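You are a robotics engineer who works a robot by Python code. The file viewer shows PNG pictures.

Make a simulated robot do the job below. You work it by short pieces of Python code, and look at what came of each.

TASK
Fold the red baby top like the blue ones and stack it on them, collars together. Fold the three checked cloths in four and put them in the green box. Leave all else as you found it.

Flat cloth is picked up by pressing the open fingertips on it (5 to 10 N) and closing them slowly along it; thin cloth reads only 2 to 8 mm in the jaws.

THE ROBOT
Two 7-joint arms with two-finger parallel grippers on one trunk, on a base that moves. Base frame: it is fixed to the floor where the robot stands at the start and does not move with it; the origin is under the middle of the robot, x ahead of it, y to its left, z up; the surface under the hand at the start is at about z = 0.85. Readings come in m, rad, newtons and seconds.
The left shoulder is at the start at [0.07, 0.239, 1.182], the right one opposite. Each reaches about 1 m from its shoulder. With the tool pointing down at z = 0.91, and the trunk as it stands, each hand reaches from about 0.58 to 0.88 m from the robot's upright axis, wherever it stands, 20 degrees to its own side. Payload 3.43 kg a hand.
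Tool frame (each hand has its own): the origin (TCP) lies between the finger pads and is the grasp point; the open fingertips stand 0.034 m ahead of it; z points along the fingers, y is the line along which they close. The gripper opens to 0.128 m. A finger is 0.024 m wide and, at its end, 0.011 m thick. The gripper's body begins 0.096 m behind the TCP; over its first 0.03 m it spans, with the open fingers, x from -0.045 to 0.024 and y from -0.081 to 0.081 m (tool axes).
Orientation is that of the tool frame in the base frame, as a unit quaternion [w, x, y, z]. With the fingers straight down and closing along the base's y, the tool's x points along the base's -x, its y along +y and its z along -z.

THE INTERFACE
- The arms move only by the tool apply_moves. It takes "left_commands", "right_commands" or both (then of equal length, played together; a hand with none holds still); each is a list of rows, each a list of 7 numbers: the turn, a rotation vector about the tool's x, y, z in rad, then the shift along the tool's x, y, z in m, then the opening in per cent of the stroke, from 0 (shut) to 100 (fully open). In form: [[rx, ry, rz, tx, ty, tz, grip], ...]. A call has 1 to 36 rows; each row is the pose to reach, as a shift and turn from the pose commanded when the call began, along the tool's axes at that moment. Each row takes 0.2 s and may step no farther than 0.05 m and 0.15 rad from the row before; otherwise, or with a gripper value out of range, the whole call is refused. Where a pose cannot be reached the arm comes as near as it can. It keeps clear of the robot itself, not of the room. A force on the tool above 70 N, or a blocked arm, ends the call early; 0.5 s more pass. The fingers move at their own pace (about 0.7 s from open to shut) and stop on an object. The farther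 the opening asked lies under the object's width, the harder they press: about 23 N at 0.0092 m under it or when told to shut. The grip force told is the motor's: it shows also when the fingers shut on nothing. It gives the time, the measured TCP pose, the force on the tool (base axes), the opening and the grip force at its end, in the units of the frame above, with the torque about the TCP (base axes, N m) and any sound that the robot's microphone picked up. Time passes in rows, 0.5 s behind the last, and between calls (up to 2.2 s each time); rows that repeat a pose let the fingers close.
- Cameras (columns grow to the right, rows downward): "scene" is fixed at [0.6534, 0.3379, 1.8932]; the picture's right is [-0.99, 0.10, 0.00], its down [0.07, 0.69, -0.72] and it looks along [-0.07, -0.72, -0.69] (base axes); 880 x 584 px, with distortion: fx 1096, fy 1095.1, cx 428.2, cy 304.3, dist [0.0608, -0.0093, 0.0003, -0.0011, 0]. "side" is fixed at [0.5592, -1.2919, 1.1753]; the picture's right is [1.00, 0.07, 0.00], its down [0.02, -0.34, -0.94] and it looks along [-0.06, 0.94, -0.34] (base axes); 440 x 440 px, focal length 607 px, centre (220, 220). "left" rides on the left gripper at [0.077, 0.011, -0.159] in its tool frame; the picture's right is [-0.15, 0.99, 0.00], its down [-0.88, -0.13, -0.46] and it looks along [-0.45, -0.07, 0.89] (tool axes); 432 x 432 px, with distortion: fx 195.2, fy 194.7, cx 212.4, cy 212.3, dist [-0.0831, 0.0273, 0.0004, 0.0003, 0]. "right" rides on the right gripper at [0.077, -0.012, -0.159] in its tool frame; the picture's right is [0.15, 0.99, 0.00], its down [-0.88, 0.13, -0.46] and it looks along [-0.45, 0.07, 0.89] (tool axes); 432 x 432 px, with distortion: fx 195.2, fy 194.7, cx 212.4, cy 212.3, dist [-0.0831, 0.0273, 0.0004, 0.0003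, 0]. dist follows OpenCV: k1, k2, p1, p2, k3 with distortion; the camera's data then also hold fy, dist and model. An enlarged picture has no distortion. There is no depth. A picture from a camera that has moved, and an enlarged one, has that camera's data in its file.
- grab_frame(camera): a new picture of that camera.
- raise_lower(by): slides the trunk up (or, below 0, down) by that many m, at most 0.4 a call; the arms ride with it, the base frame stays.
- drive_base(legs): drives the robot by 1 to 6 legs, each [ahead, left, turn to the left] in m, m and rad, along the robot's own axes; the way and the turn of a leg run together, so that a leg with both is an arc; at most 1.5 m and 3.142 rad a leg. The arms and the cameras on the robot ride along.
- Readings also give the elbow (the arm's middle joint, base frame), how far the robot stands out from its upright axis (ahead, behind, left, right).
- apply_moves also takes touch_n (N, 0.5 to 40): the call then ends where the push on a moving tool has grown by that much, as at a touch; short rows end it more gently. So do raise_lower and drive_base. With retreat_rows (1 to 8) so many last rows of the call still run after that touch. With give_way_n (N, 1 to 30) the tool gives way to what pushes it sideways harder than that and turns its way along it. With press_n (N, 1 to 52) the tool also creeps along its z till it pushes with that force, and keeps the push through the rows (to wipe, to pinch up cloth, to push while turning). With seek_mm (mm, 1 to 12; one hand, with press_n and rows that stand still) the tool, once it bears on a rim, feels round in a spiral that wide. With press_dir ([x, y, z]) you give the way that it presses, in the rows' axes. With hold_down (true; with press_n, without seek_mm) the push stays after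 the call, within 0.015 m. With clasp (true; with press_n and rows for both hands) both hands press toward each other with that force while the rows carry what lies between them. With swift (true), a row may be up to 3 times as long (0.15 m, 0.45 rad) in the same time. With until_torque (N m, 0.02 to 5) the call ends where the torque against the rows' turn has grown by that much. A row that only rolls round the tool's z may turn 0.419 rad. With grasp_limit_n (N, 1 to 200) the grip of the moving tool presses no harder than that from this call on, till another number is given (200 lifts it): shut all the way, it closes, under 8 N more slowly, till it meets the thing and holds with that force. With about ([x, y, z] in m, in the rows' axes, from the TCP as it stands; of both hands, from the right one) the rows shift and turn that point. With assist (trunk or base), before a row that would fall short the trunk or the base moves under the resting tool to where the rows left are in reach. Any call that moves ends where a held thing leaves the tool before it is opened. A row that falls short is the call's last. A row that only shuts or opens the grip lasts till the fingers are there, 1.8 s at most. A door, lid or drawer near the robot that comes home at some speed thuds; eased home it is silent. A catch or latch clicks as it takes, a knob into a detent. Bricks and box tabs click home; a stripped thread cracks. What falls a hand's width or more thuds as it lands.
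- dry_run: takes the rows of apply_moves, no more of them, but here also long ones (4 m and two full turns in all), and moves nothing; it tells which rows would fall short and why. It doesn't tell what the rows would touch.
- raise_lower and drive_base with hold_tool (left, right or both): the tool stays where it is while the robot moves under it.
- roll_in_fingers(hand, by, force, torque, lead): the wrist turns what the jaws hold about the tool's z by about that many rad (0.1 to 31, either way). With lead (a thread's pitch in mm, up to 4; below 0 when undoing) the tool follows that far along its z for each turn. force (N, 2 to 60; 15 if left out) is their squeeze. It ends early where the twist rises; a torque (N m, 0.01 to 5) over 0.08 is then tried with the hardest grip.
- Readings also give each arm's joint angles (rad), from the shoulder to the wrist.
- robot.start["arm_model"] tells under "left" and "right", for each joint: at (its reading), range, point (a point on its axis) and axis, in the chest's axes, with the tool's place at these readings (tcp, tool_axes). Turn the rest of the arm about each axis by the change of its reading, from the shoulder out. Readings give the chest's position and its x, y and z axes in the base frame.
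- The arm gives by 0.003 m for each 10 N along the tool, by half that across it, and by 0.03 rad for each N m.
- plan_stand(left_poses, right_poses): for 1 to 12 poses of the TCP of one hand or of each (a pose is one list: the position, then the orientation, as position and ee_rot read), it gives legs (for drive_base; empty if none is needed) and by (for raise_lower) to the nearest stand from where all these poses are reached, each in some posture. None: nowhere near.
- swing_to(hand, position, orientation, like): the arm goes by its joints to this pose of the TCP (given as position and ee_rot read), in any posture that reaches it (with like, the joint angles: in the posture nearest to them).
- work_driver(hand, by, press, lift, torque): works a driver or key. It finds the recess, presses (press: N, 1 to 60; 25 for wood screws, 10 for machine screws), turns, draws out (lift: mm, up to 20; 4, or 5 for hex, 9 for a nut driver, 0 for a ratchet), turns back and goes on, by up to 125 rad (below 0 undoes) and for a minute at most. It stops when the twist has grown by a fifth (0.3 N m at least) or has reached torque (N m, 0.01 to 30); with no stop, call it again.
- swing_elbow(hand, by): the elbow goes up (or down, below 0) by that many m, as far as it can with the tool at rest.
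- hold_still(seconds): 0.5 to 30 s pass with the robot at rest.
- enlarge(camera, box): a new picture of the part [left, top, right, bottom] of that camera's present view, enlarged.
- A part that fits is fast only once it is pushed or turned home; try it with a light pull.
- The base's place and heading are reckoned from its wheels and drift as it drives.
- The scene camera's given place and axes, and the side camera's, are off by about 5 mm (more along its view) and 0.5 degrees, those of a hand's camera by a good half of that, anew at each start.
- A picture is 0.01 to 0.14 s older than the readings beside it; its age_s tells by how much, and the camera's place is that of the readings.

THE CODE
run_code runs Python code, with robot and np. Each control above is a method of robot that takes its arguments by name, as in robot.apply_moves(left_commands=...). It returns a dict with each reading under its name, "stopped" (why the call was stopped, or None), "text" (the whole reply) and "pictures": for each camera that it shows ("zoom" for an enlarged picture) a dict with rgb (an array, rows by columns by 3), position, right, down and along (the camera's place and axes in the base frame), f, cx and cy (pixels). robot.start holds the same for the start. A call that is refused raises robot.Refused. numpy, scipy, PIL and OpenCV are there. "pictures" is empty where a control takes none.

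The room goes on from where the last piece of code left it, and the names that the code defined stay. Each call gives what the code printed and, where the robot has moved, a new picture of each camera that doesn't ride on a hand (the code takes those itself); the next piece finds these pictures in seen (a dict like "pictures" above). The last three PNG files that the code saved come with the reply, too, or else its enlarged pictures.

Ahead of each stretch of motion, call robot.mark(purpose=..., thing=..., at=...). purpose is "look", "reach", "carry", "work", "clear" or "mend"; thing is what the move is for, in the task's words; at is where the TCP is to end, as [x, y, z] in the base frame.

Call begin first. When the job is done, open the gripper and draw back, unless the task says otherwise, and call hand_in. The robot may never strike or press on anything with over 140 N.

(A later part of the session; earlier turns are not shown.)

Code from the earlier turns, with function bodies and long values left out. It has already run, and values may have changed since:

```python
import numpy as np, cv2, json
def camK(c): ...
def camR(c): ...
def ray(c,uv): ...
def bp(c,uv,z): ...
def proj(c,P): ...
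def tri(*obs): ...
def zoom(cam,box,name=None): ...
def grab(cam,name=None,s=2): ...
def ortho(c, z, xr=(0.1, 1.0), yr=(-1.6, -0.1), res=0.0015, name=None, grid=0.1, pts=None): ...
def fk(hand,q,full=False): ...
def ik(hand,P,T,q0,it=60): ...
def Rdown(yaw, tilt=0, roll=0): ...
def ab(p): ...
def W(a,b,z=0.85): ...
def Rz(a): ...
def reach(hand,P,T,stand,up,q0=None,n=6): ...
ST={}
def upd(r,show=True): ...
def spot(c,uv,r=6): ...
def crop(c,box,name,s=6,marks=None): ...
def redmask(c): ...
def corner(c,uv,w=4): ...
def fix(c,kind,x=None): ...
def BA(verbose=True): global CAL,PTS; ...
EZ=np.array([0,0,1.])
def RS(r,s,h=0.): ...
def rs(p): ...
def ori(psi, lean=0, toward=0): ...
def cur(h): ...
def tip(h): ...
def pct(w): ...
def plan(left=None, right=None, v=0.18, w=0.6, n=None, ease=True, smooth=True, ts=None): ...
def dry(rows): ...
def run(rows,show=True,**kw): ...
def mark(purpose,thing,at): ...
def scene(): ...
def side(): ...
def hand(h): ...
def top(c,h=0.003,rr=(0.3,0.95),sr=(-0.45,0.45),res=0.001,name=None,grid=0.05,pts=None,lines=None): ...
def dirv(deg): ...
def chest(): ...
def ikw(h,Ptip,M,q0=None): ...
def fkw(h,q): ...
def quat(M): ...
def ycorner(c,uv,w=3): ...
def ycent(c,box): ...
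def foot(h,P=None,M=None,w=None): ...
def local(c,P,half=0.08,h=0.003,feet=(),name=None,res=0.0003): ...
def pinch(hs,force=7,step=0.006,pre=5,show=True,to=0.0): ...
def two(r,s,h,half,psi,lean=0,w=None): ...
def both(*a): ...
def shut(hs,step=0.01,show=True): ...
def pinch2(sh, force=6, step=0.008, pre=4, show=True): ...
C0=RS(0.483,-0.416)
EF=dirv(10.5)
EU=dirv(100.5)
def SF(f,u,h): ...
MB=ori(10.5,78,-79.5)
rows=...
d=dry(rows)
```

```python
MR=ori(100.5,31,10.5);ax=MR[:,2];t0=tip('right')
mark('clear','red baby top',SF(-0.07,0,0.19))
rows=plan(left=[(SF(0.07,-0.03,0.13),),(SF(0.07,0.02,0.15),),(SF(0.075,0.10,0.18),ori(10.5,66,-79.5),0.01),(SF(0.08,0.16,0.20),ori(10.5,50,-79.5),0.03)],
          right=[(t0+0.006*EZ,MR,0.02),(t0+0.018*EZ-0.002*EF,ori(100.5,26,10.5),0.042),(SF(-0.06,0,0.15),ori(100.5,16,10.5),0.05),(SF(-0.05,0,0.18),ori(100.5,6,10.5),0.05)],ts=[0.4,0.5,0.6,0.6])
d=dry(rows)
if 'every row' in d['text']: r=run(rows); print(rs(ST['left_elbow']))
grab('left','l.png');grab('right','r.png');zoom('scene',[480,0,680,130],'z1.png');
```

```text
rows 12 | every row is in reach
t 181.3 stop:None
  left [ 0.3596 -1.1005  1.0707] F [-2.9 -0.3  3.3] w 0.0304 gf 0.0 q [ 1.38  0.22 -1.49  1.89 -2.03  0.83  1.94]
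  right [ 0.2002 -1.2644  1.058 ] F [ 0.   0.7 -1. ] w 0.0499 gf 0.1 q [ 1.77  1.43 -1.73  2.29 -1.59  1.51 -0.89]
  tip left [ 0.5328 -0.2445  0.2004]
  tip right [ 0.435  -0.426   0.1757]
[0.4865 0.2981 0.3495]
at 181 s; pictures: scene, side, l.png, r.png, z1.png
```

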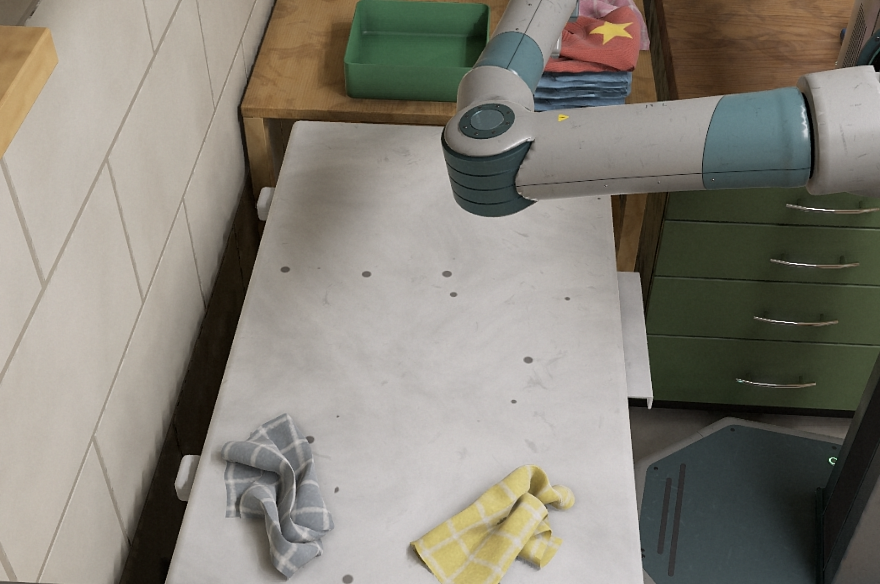

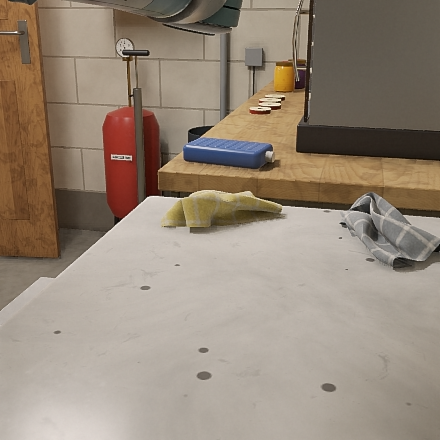

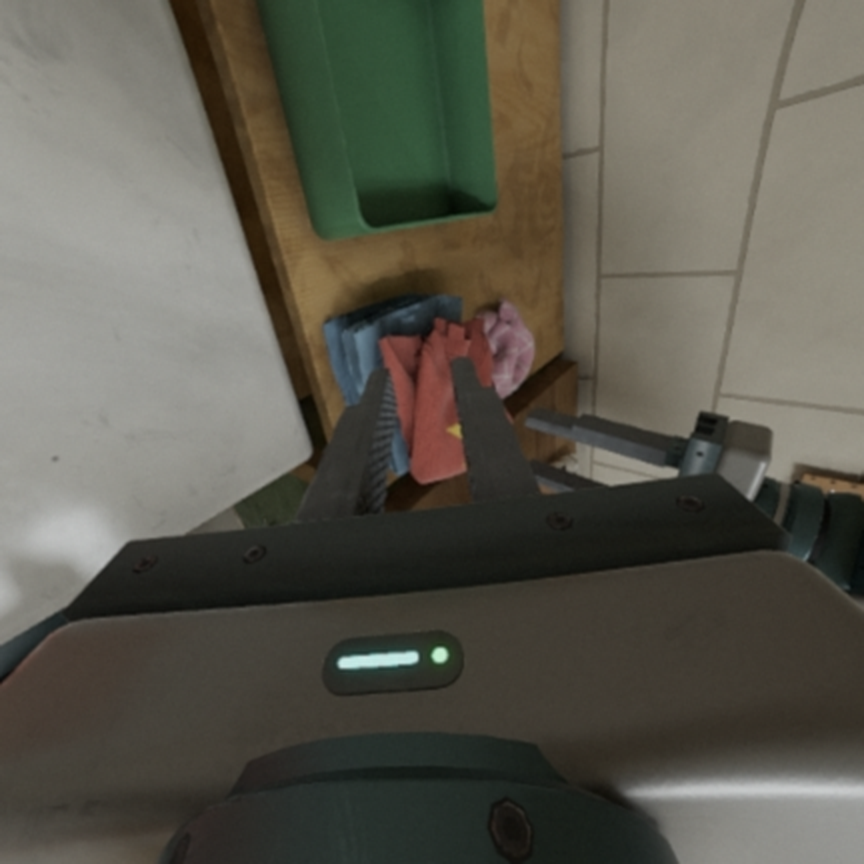

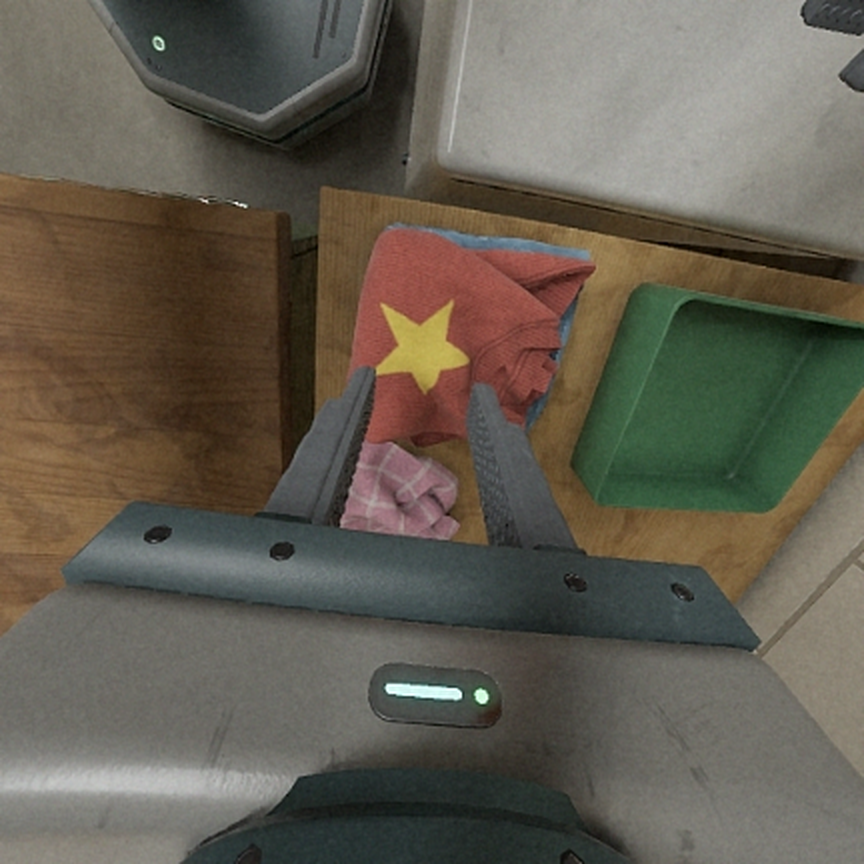

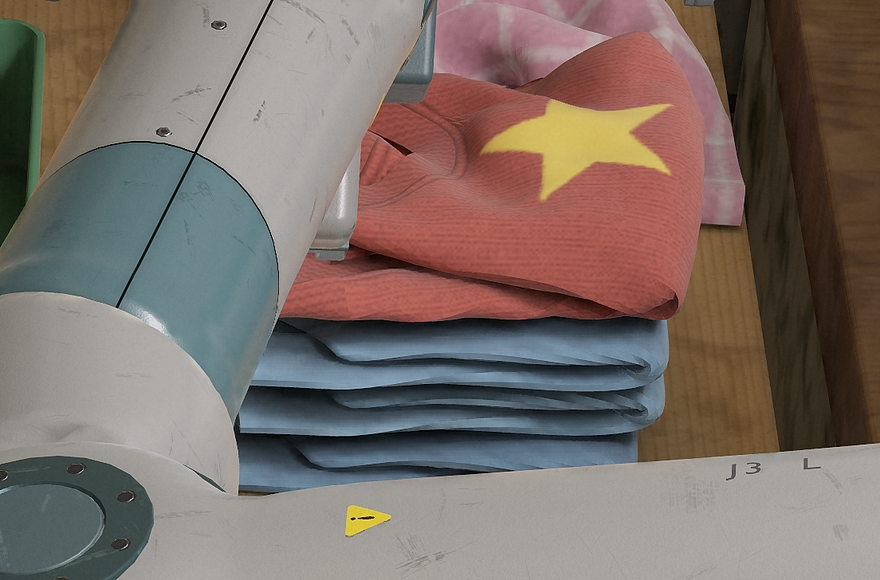

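```python
zs=fix(zoom('scene',[480,0,680,130]),'scene');zr=fix(zoom('right',[165,100,310,245],'z2.png'),'right');zl=fix(zoom('left',[150,130,280,260],'z1.png'),'left');Rx=hand('right')
def fu(p): d=np.array(p)-C0;return np.array([d@EF,d@EU,d[2]])
for n,a,b in [('star collar',(480,152),(469,361)),('star L',(541,201),(453,299)),('star Lh',(671,175),(379,301)),('star R',(549,99),(424,392))]:
    X,e=tri((zs,a),(Rx,np.array(b)/2));print(n,fu(X),e)
top(Rx,0.075,rr=(0.33,0.65),sr=(-0.6,-0.25),res=0.0005,name='b.png',pts=[(0.545,-0.32),(0.572,-0.484),(0.423,-0.505),(0.392,-0.355)]);
```

```text
star collar [-0.0083 -0.003   0.1029] [0.0003, 0.0003]
star L [-0.0289  0.0391  0.1076] [0.0007, 0.0007]
star Lh [-0.0763  0.033   0.117 ] [0.0005, 0.0005]
star R [-0.0362 -0.0276  0.1119] [0.0018, 0.0018]
at 181 s; pictures: z2.png, z1.png, b.png
```

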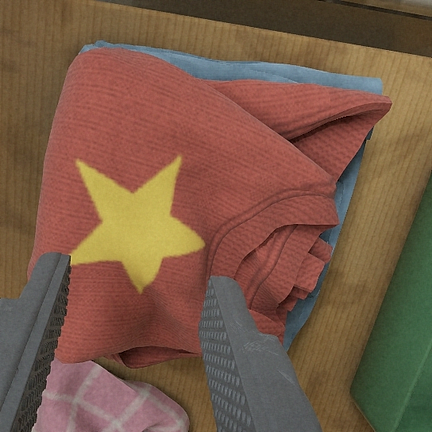

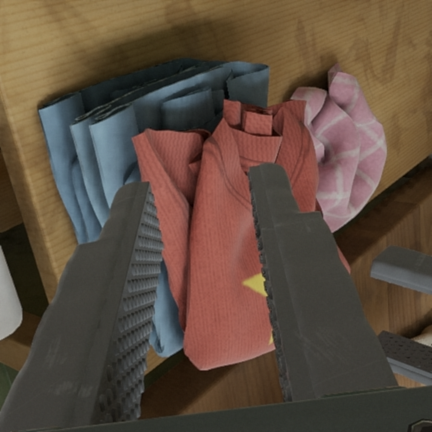

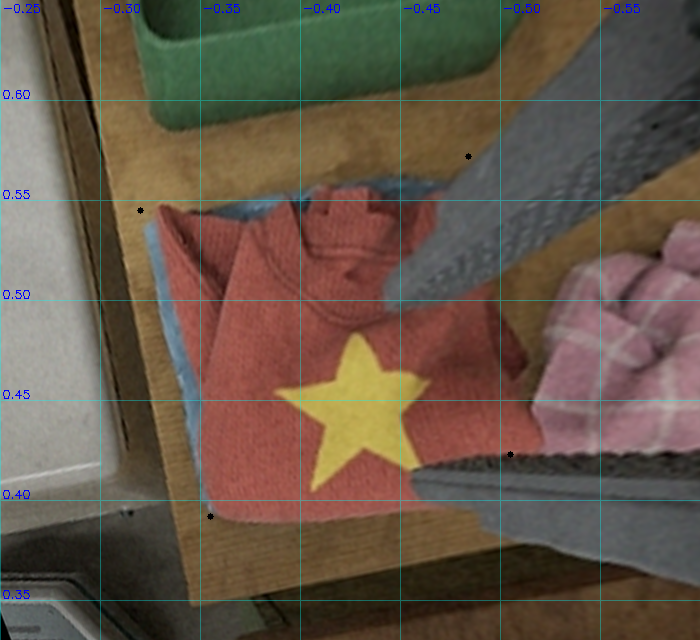

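```python
MP=ori(-79.5,86,-79.5)
rows=plan(left=[(SF(0.02,0.12,0.185),ori(-30,68,-79.5),0.03),(SF(-0.04,0.03,0.16),MP,0.03),(SF(-0.046,-0.04,0.145),MP,0.03)],
          right=[(RS(0.44,-0.52,0.20),ori(100,3,10),0.04),(RS(0.45,-0.60,0.19),ori(100,0),0.04),(RS(0.45,-0.61,0.18),ori(100,0),0.04)],v=0.16)
d=dry(rows)
if 'every row' in d['text']:
    mark('work','red baby top',SF(-0.046,-0.04,0.145)); r=run(rows); print(rs(ST['left_elbow']),rs(ST['right_elbow']))
grab('left','l.png');grab('right','r.png');zoom('right',[110,0,330,220],'z1.png');
```

```text
rows 18 | every row is in reach
t 185.5 stop:None
  left [ 0.2046 -1.2695  0.9956] F [-2.4  0.1  5.9] w 0.0304 gf 0.1 q [ 0.66 -0.18 -1.31  1.52 -2.67  0.33  0.13]
  right [ 0.1565 -1.4435  1.0618] F [-0.6  0.4  0.3] w 0.0402 gf 0.0 q [ 1.75  1.54 -1.7   1.82 -1.55  1.63 -1.47]
  tip left [ 0.4437 -0.4631  0.1446]
  tip right [ 0.4499 -0.6099  0.1793]
[0.3307 0.132  0.1055] [ 0.1147 -0.6679  0.4335]
at 185 s; pictures: scene, side, l.png, r.png, z1.png
```

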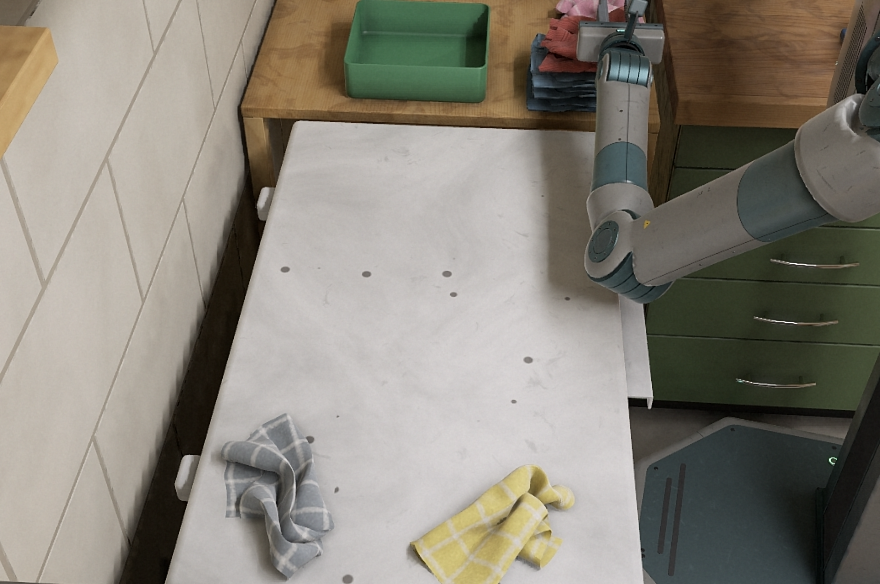

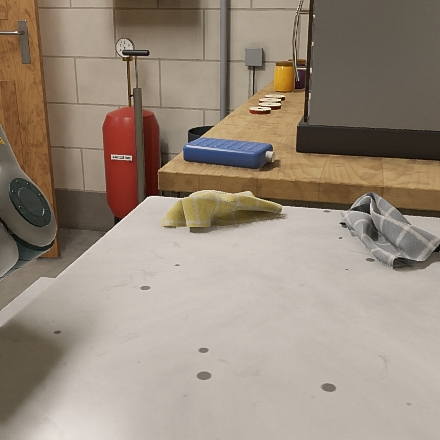

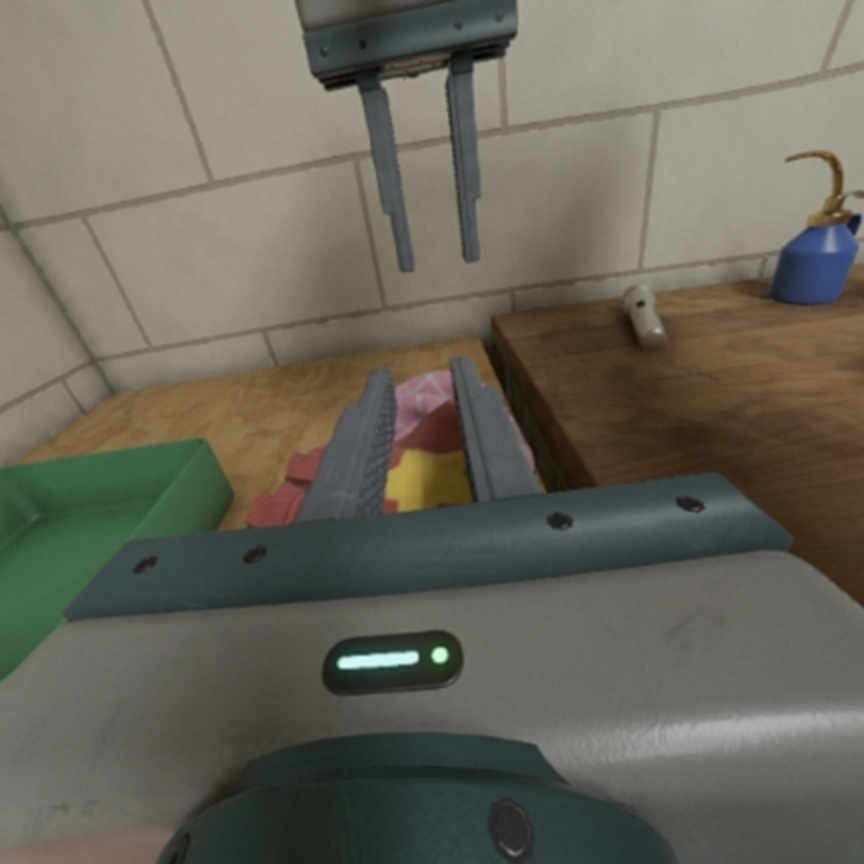

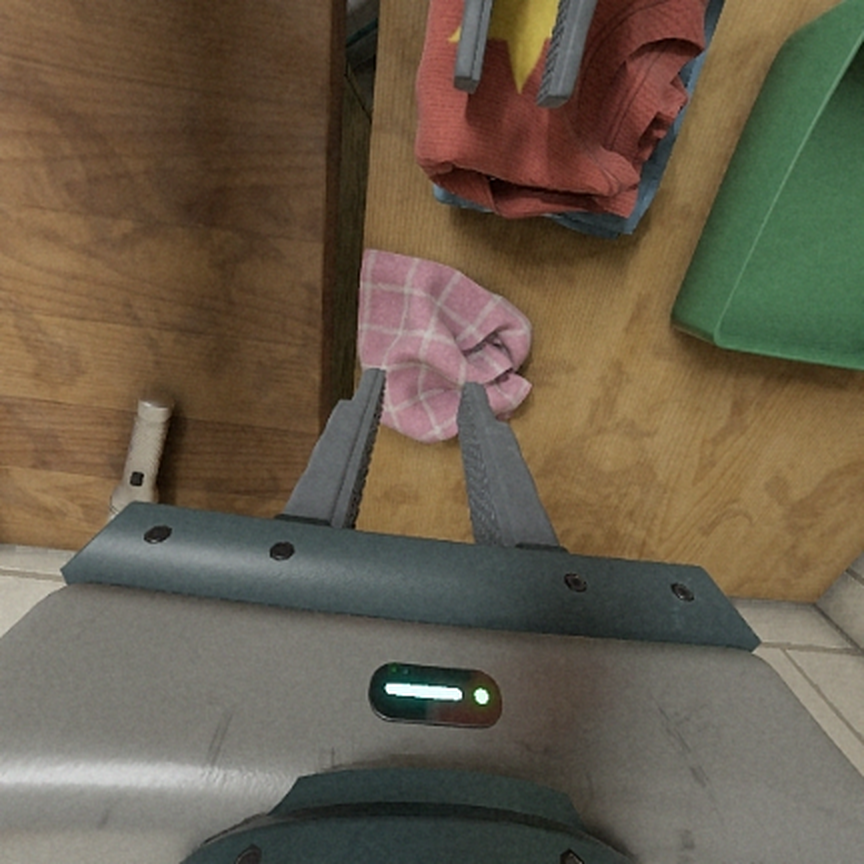

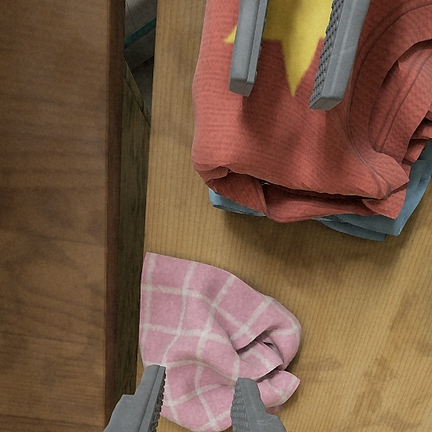

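```python
mark('work','red baby top',SF(-0.046,-0.04,0.105))
r=upd(robot.swing_elbow(hand='left',by=0.12));print(rs(ST['left_elbow']))
if rs(ST['left_elbow'])[2]>0.17:
    rows=plan(left=[(SF(-0.046,-0.04,0.092),MP)],n=8,ease=False)
    r=run(rows,touch_n=12);print(rs(ST['left_elbow']))
zoom('right',[160,0,380,160],'z1.png');zoom('scene',[480,0,680,130],'z2.png');
```

```text
t 186.3 stop:None
  left [ 0.2049 -1.2696  0.9956] F [-2.9  0.5  4.9] w 0.0304 gf 0.0 q [ 0.72 -0.16 -1.38  1.52 -2.83  0.3   0.38]
  right [ 0.1566 -1.4438  1.0617] F [-0.8  0.6 -0.2] w 0.0402 gf 0.0 q [ 1.75  1.54 -1.7   1.82 -1.55  1.62 -1.47]
[0.349  0.1374 0.1205]
at 186 s; pictures: scene, side, z1.png, z2.png
```

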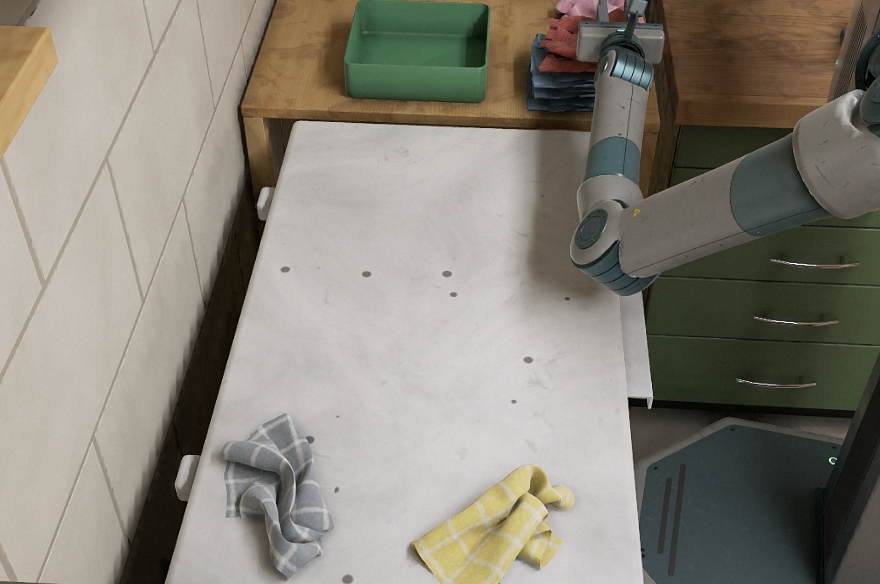

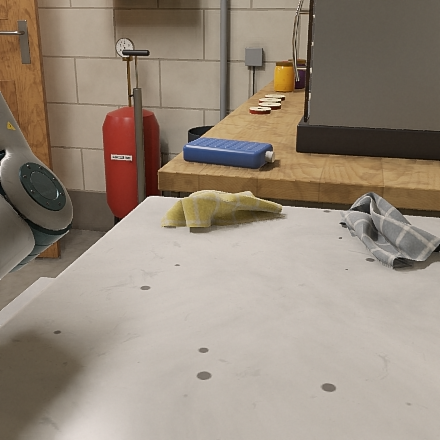

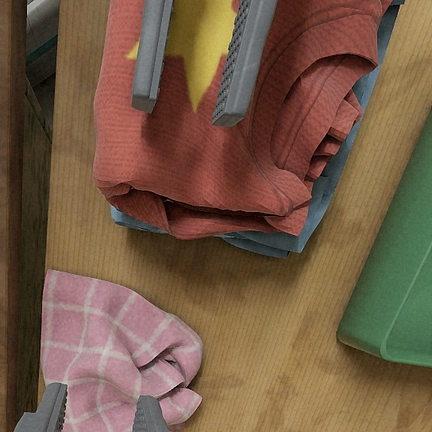

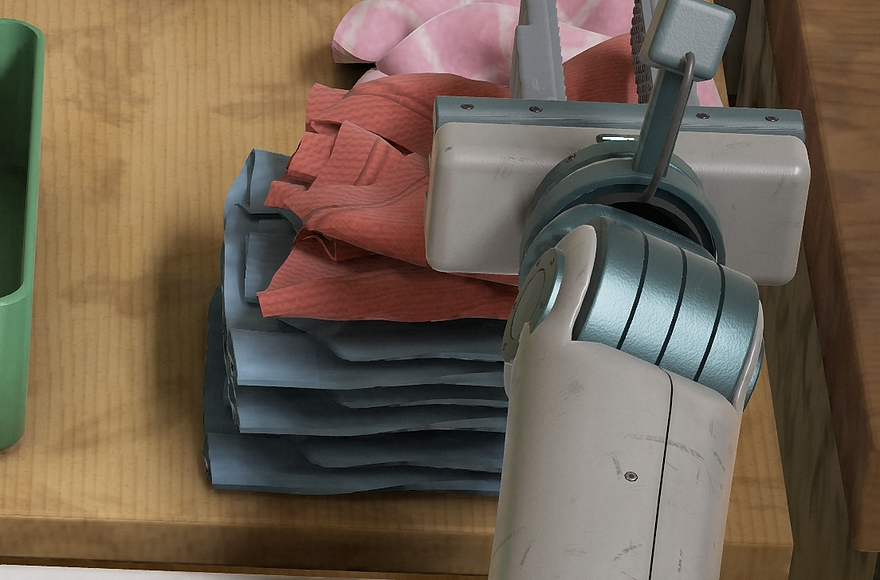

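```python
MP=ori(-86,76,-86)
q=ST['left_joint angles']
for h in (0.135,0.12,0.10):
    q,e=ikw('left',SF(-0.05,-0.045,h),MP,q);print(q.round(2),round(e,4),'elbow',rs(fkw('left',q)[2][3]),'wrist',rs(fkw('left',q)[2][5]))
rows=plan(left=[(SF(-0.05,-0.045,0.132),MP)],n=4)
d=dry(rows)
if 'every row' in d['text']:
    r=run(rows);print(rs(ST['left_elbow']))
    if rs(ST['left_elbow'])[2]>0.14:
        r=run(plan(left=[(SF(-0.05,-0.045,0.092),MP)],n=8,ease=False),touch_n=12);print(rs(ST['left_elbow']))
zoom('right',[160,0,380,160],'z1.png');zoom('scene',[480,0,680,130],'z2.png');
```

```text
[ 0.99 -0.18 -1.57  1.47 -2.57  0.32  0.43] 0.0 elbow [0.417  0.1301 0.203 ] wrist [ 0.4237 -0.208   0.2003]
[ 0.97 -0.18 -1.58  1.45 -2.57  0.29  0.42] 0.0 elbow [0.4127 0.1298 0.1966] wrist [ 0.4237 -0.208   0.1853]
[ 0.95 -0.18 -1.6   1.41 -2.58  0.25  0.41] 0.0 elbow [0.4069 0.129  0.1887] wrist [ 0.4237 -0.208   0.1653]
rows 4 | every row is in reach
t 187.7 stop:None
  left [ 0.2042 -1.2766  0.989 ] F [-2.9 -0.1  5.8] w 0.0304 gf 0.0 q [ 0.94 -0.17 -1.51  1.49 -2.5   0.36  0.3 ]
  right [ 0.1564 -1.4436  1.0619] F [-0.6  0.3 -0.3] w 0.0402 gf 0.0 q [ 1.76  1.54 -1.7   1.82 -1.55  1.63 -1.47]
  tip left [ 0.4419 -0.4696  0.1324]
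[0.4047 0.1326 0.1835]
t 189.8 stop:None
  left [ 0.204  -1.2762  0.9511] F [-2.9  0.4 11.3] w 0.0304 gf 0.5 q [ 0.9  -0.18 -1.55  1.42 -2.49  0.28  0.25]
  right [ 0.1562 -1.4433  1.0621] F [-0.7  0.5 -0.4] w 0.0402 gf 0.1 q [ 1.75  1.54 -1.7   1.82 -1.55  1.63 -1.47]
  tip left [ 0.4416 -0.4692  0.0943]
[0.3956 0.1315 0.1715]
at 190 s; pictures: scene, side, z1.png, z2.png
```

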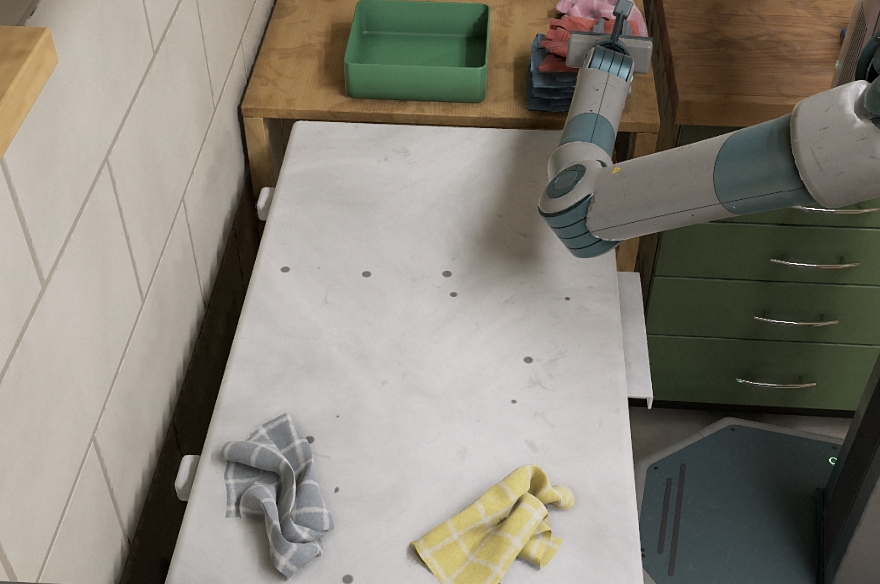

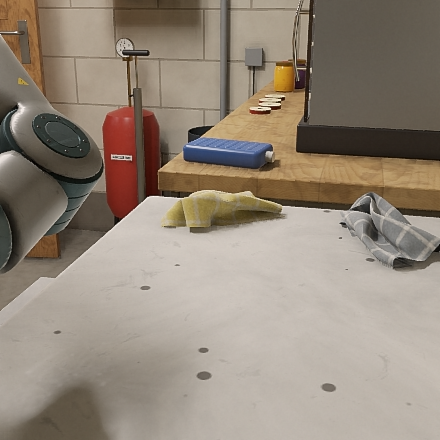

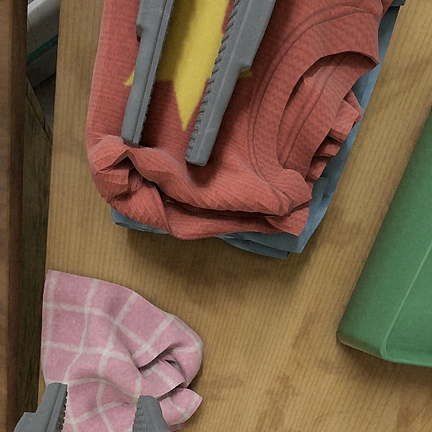

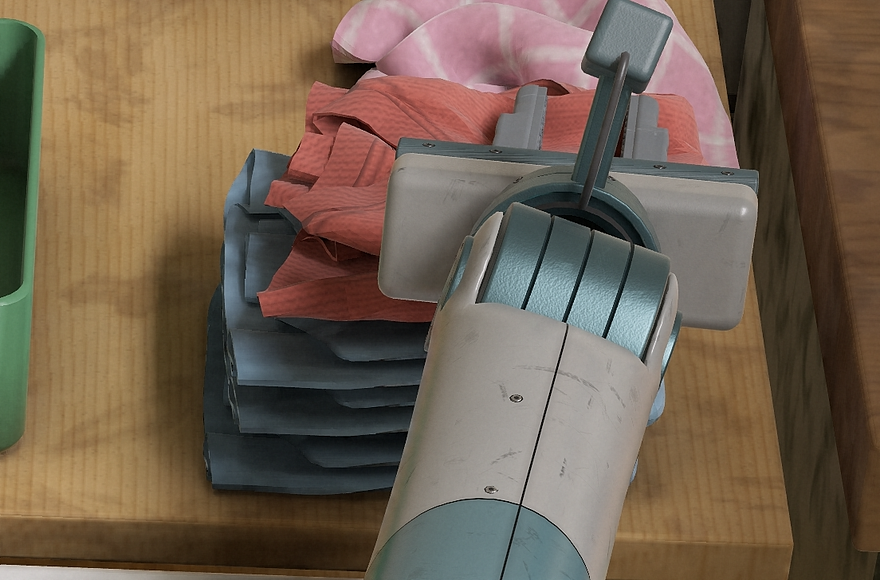

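```python
Rx=hand('right');top(Rx,0.004,rr=(0.33,0.60),sr=(-0.75,-0.48),res=0.0004,name='b.png',grid=0.02)
mark('clear','red baby top',RS(0.56,0.10,0.17))
rows=plan(left=[(SF(-0.05,-0.04,0.15),MP),(RS(0.48,-0.25,0.19),ori(-86,68,-86),0.04),(RS(0.56,0.10,0.17),ori(-88,55,-88),0.05)],v=0.2)
d=dry(rows)
if 'every row' in d['text']: r=run(rows);print(rs(ST['left_elbow']))
zs=fix(zoom('scene',[480,0,680,130],'z2.png'),'scene');zr=fix(zoom('right',[160,0,380,160],'z1.png'),'right')
```

```text
rows 18 | every row is in reach
t 194.4 stop:None
  left [ 0.5049 -0.7838  1.0367] F [-2.2 -0.8  4.2] w 0.0491 gf 0.0 q [ 1.34  0.97 -1.54  1.92 -1.01  0.74 -0.97]
  right [ 0.1566 -1.4435  1.0619] F [-0.9  0.5 -0.1] w 0.0402 gf 0.1 q [ 1.75  1.54 -1.7   1.82 -1.55  1.62 -1.47]
  tip left [0.5609 0.1002 0.1687]
[0.3289 0.5745 0.3685]
at 194 s; pictures: scene, side, b.png, z2.png, z1.png
```

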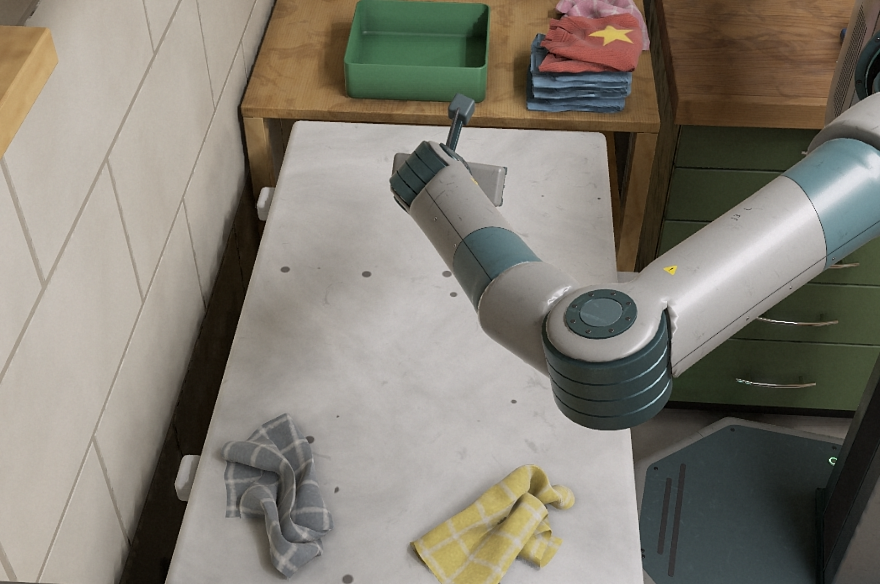

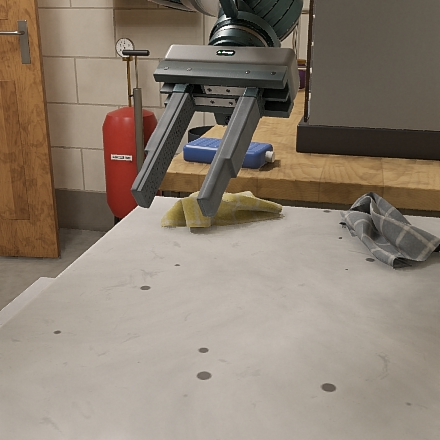

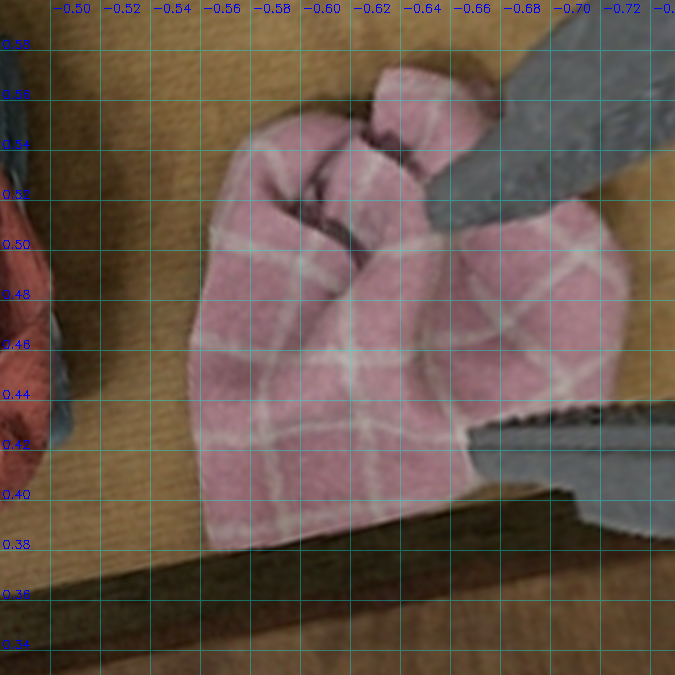

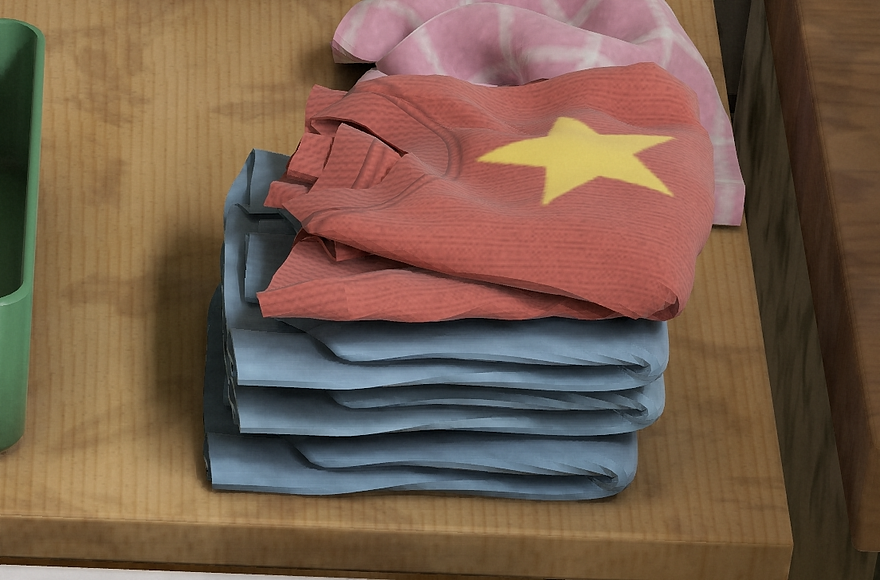

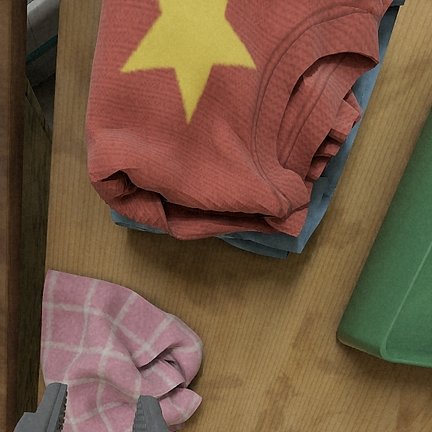

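```python
for n,a,b in [('star collar',(476,160),(257,68)),('star Rh',(676,138),(120,72)),('collar tip R',(316,85),(311,203))]:
    X,e=tri((zs,a),(zr,b));print(n,fu(X),e)
for n,uv,u in [('fold L',(684,312),0.075),('hem L',(258,293),0.075),('collar tip L',(265,205),0.035),('blue fold',(668,345),0.075),('blue hem',(238,385),0.083)]:
    r_=ray(zs,uv)[0];p=zs['position'];print(n,fu(p+r_*((u-fu(p)[1])/(r_@EU))))
X,e=tri((zs,(741,225)),(zr,(48,270)));print('pink',rs(X),e)
```

```text
star collar [-0.0064 -0.0025  0.1   ] [0.001, 0.001]
star Rh [-0.0819 -0.0164  0.1044] [0.001, 0.001]
collar tip R [ 0.0523 -0.0587  0.0971] [0.0007, 0.0007]
fold L [-0.0833  0.075   0.0845]
hem L [0.0738 0.075  0.0851]
collar tip L [0.0724 0.035  0.0986]
blue fold [-0.0793  0.075   0.0703]
blue hem [0.0788 0.083  0.0502]
pink [ 0.3807 -0.5649  0.0031] [0.001, 0.001]
at 194 s; pictures: none, as the robot has not moved
```

```python
pP=RS(0.381,-0.565)+0.025*dirv(-35)
rows=plan(right=[(pP+0.06*EZ,ori(58),0.032),(pP+0.014*EZ,ori(55),0.032)],v=0.14)
d=dry(rows)
if 'every row' in d['text']:
    mark('reach','pink checked cloth',pP); r=run(rows)
local(hand('right'),pP,feet=foot('right'),h=0.004,name='a.png');zoom('right',[140,100,300,260],'z1.png');
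```

```text
rows 10 | every row is in reach
t 197.0 stop:None
  left [ 0.5047 -0.7837  1.036 ] F [-2.2 -0.5  4. ] w 0.0491 gf 0.0 q [ 1.33  0.97 -1.54  1.92 -1.01  0.74 -0.97]
  right [ 0.1204 -1.3984  0.8969] F [-0.6  0.8  0. ] w 0.0339 gf 0.0 q [ 1.46  1.57 -1.87  1.94 -1.72  1.18 -0.56]
  tip right [ 0.401  -0.5792  0.0144]
at 197 s; pictures: scene, side, tmp.png, a.png, z1.png
```

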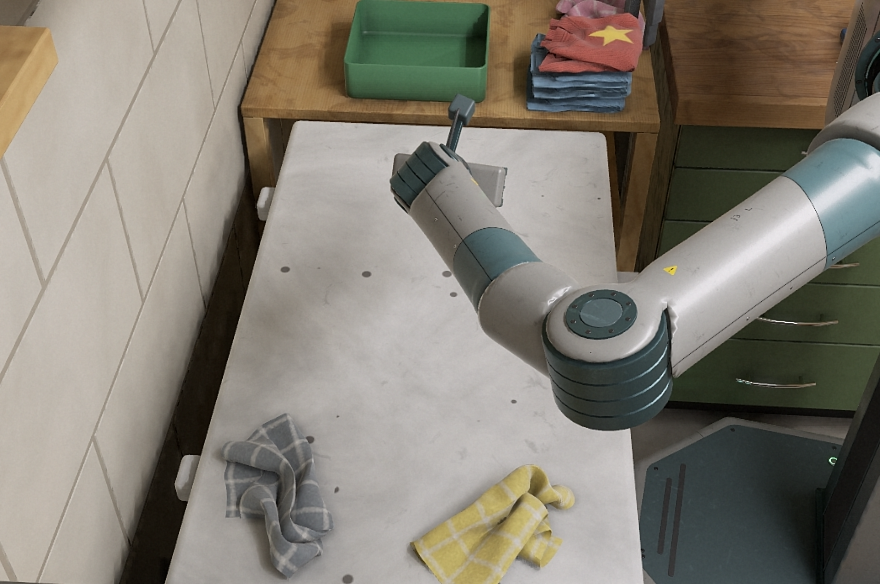

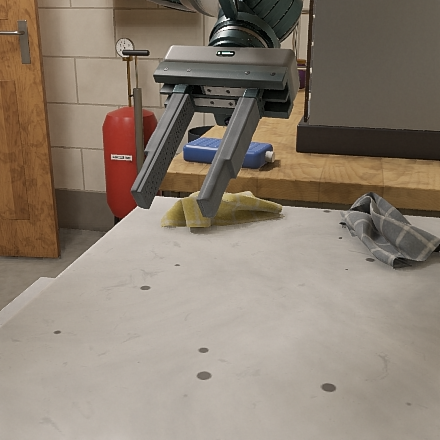

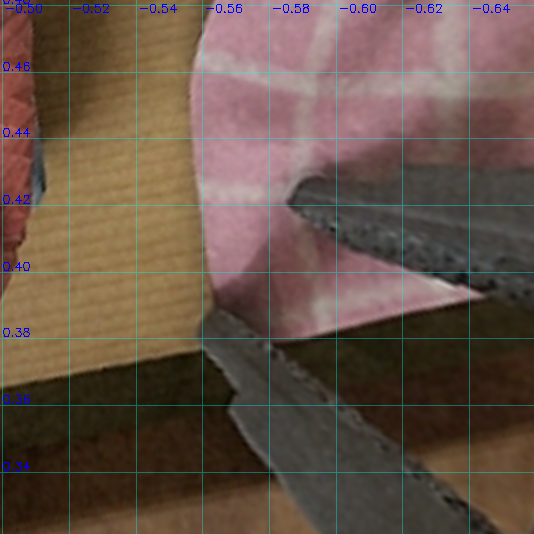

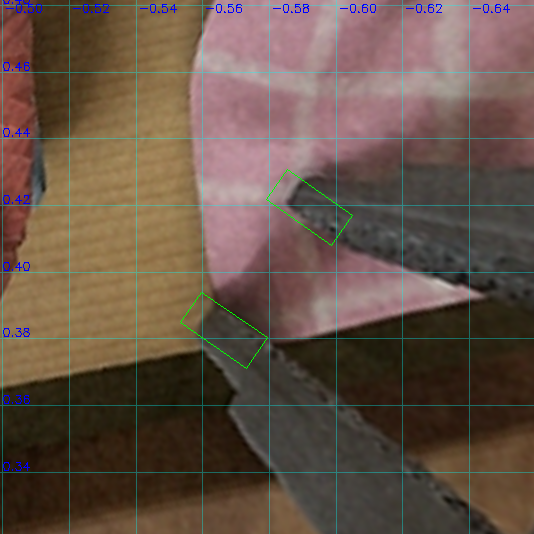

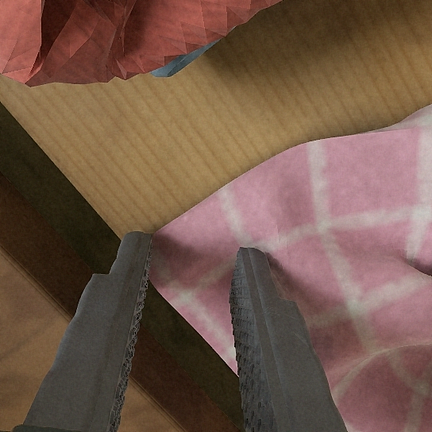

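```python
mark('reach','pink checked cloth',pP)
r=pinch2({'right':np.zeros(3)},pre=6)
zoom('right',[150,120,290,260],'z1.png');
```

```text
t 200.2 stop:None
  left [ 0.5047 -0.7831  1.036 ] F [-2.  -0.4  3.9] w 0.0491 gf 0.0 q [ 1.33  0.97 -1.54  1.91 -1.01  0.74 -0.97]
  right [ 0.1207 -1.3975  0.8857] F [-1.  -0.3  6.1] w 0.0000 gf 17.9 q [ 1.43  1.56 -1.88  1.93 -1.74  1.16 -0.56]
  tip right [ 0.4009 -0.5783  0.0032]
at 200 s; pictures: scene, side, z1.png
```

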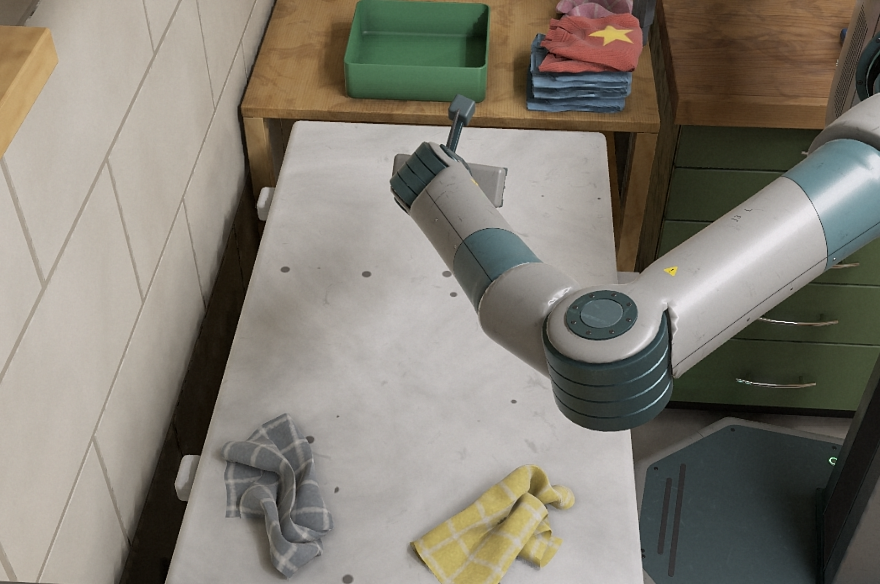

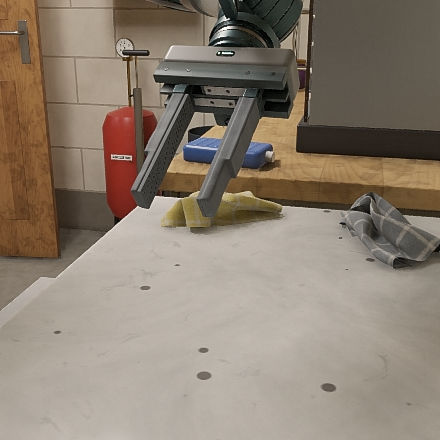

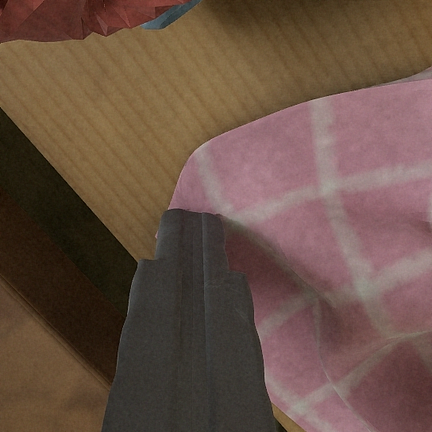

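```python
pP2=pP+0.006*dirv(-35)
mark('mend','pink checked cloth',pP2+0.018*EZ)
r=run(plan(right=[(pP+0.012*EZ,None,0.0),(pP2+0.02*EZ,None,0.036)],ts=[0.3,0.5],ease=False))
local(hand('right'),pP2,feet=foot('right'),h=0.004,name='a.png');zoom('right',[140,100,300,260],'z1.png');
```

```text
t 201.4 stop:None
  left [ 0.505  -0.7838  1.0359] F [-2.1 -0.7  3.6] w 0.0491 gf 0.0 q [ 1.33  0.97 -1.54  1.92 -1.01  0.74 -0.97]
  right [ 0.124  -1.404   0.8997] F [-0.7  0.5 -0.5] w 0.0355 gf 0.0 q [ 1.45  1.57 -1.85  1.92 -1.71  1.2  -0.57]
  tip right [ 0.4061 -0.5833  0.0172]
at 201 s; pictures: scene, side, tmp.png, a.png, z1.png
```

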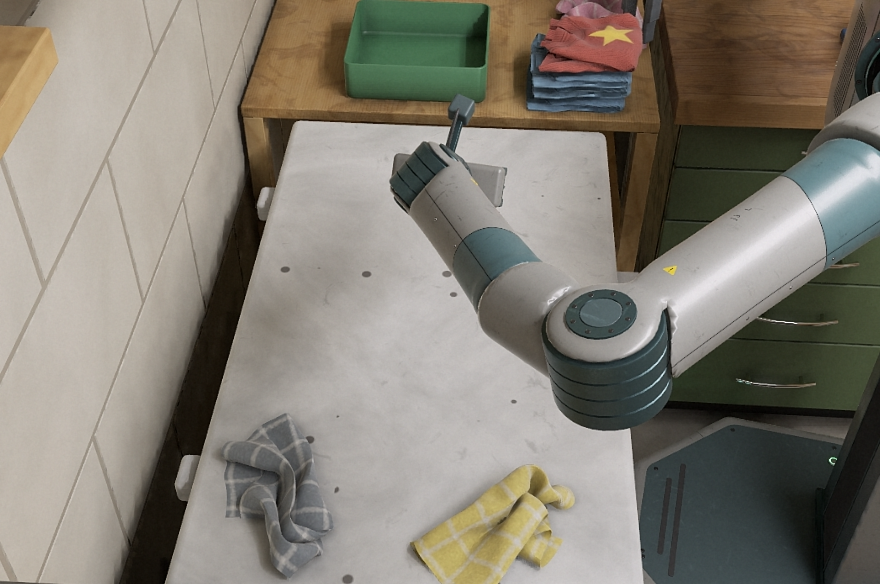

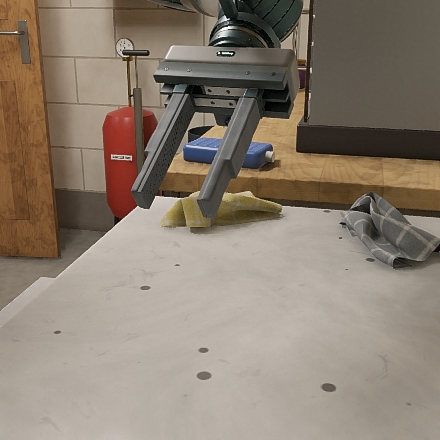

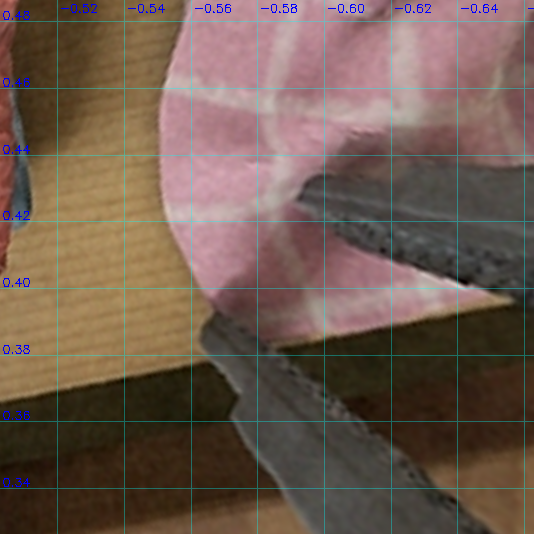

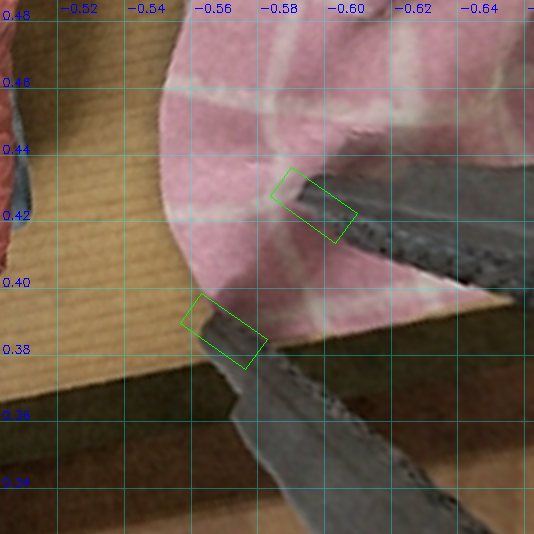

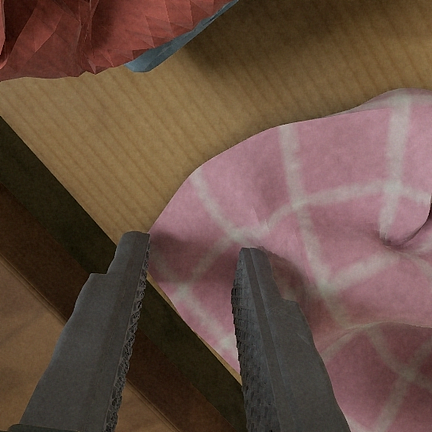

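```python
pP3=RS(0.385,-0.570)+0.032*dirv(-35)
mark('mend','pink checked cloth',pP3)
run(plan(right=[(pP3+0.011*EZ,None,0.042)],n=2),show=False)
r=pinch2({'right':np.zeros(3)},pre=5,step=0.007)
zoom('right',[160,140,260,240],'z1.png')
mark('carry','pink checked cloth',RS(0.44,-0.61,0.09))
r=run(plan(right=[(RS(0.44,-0.61,0.09),)],v=0.12))
zoom('right',[120,100,320,300],'z2.png');
```

```text
t 204.9 stop:None
  left [ 0.5048 -0.7833  1.0359] F [-2.3 -0.3  4.3] w 0.0491 gf 0.0 q [ 1.33  0.97 -1.54  1.91 -1.01  0.74 -0.97]
  right [ 0.1281 -1.4102  0.8856] F [-0.8 -0.3  6.3] w 0.0020 gf 18.8 q [ 1.42  1.54 -1.86  1.88 -1.72  1.16 -0.58]
  tip right [ 0.4121 -0.588   0.0031]
t 206.6 stop:None
  left [ 0.5048 -0.7838  1.0359] F [-2.2  0.4  4.1] w 0.0491 gf 0.0 q [ 1.33  0.97 -1.54  1.92 -1.01  0.74 -0.97]
  right [ 0.1465 -1.441   0.9699] F [-0.4 -0.2 -0.7] w 0.0020 gf 19.0 q [ 1.52  1.55 -1.71  1.82 -1.62  1.39 -0.67]
  tip right [ 0.4396 -0.611   0.0874]
at 207 s; pictures: scene, side, z1.png, z2.png
```

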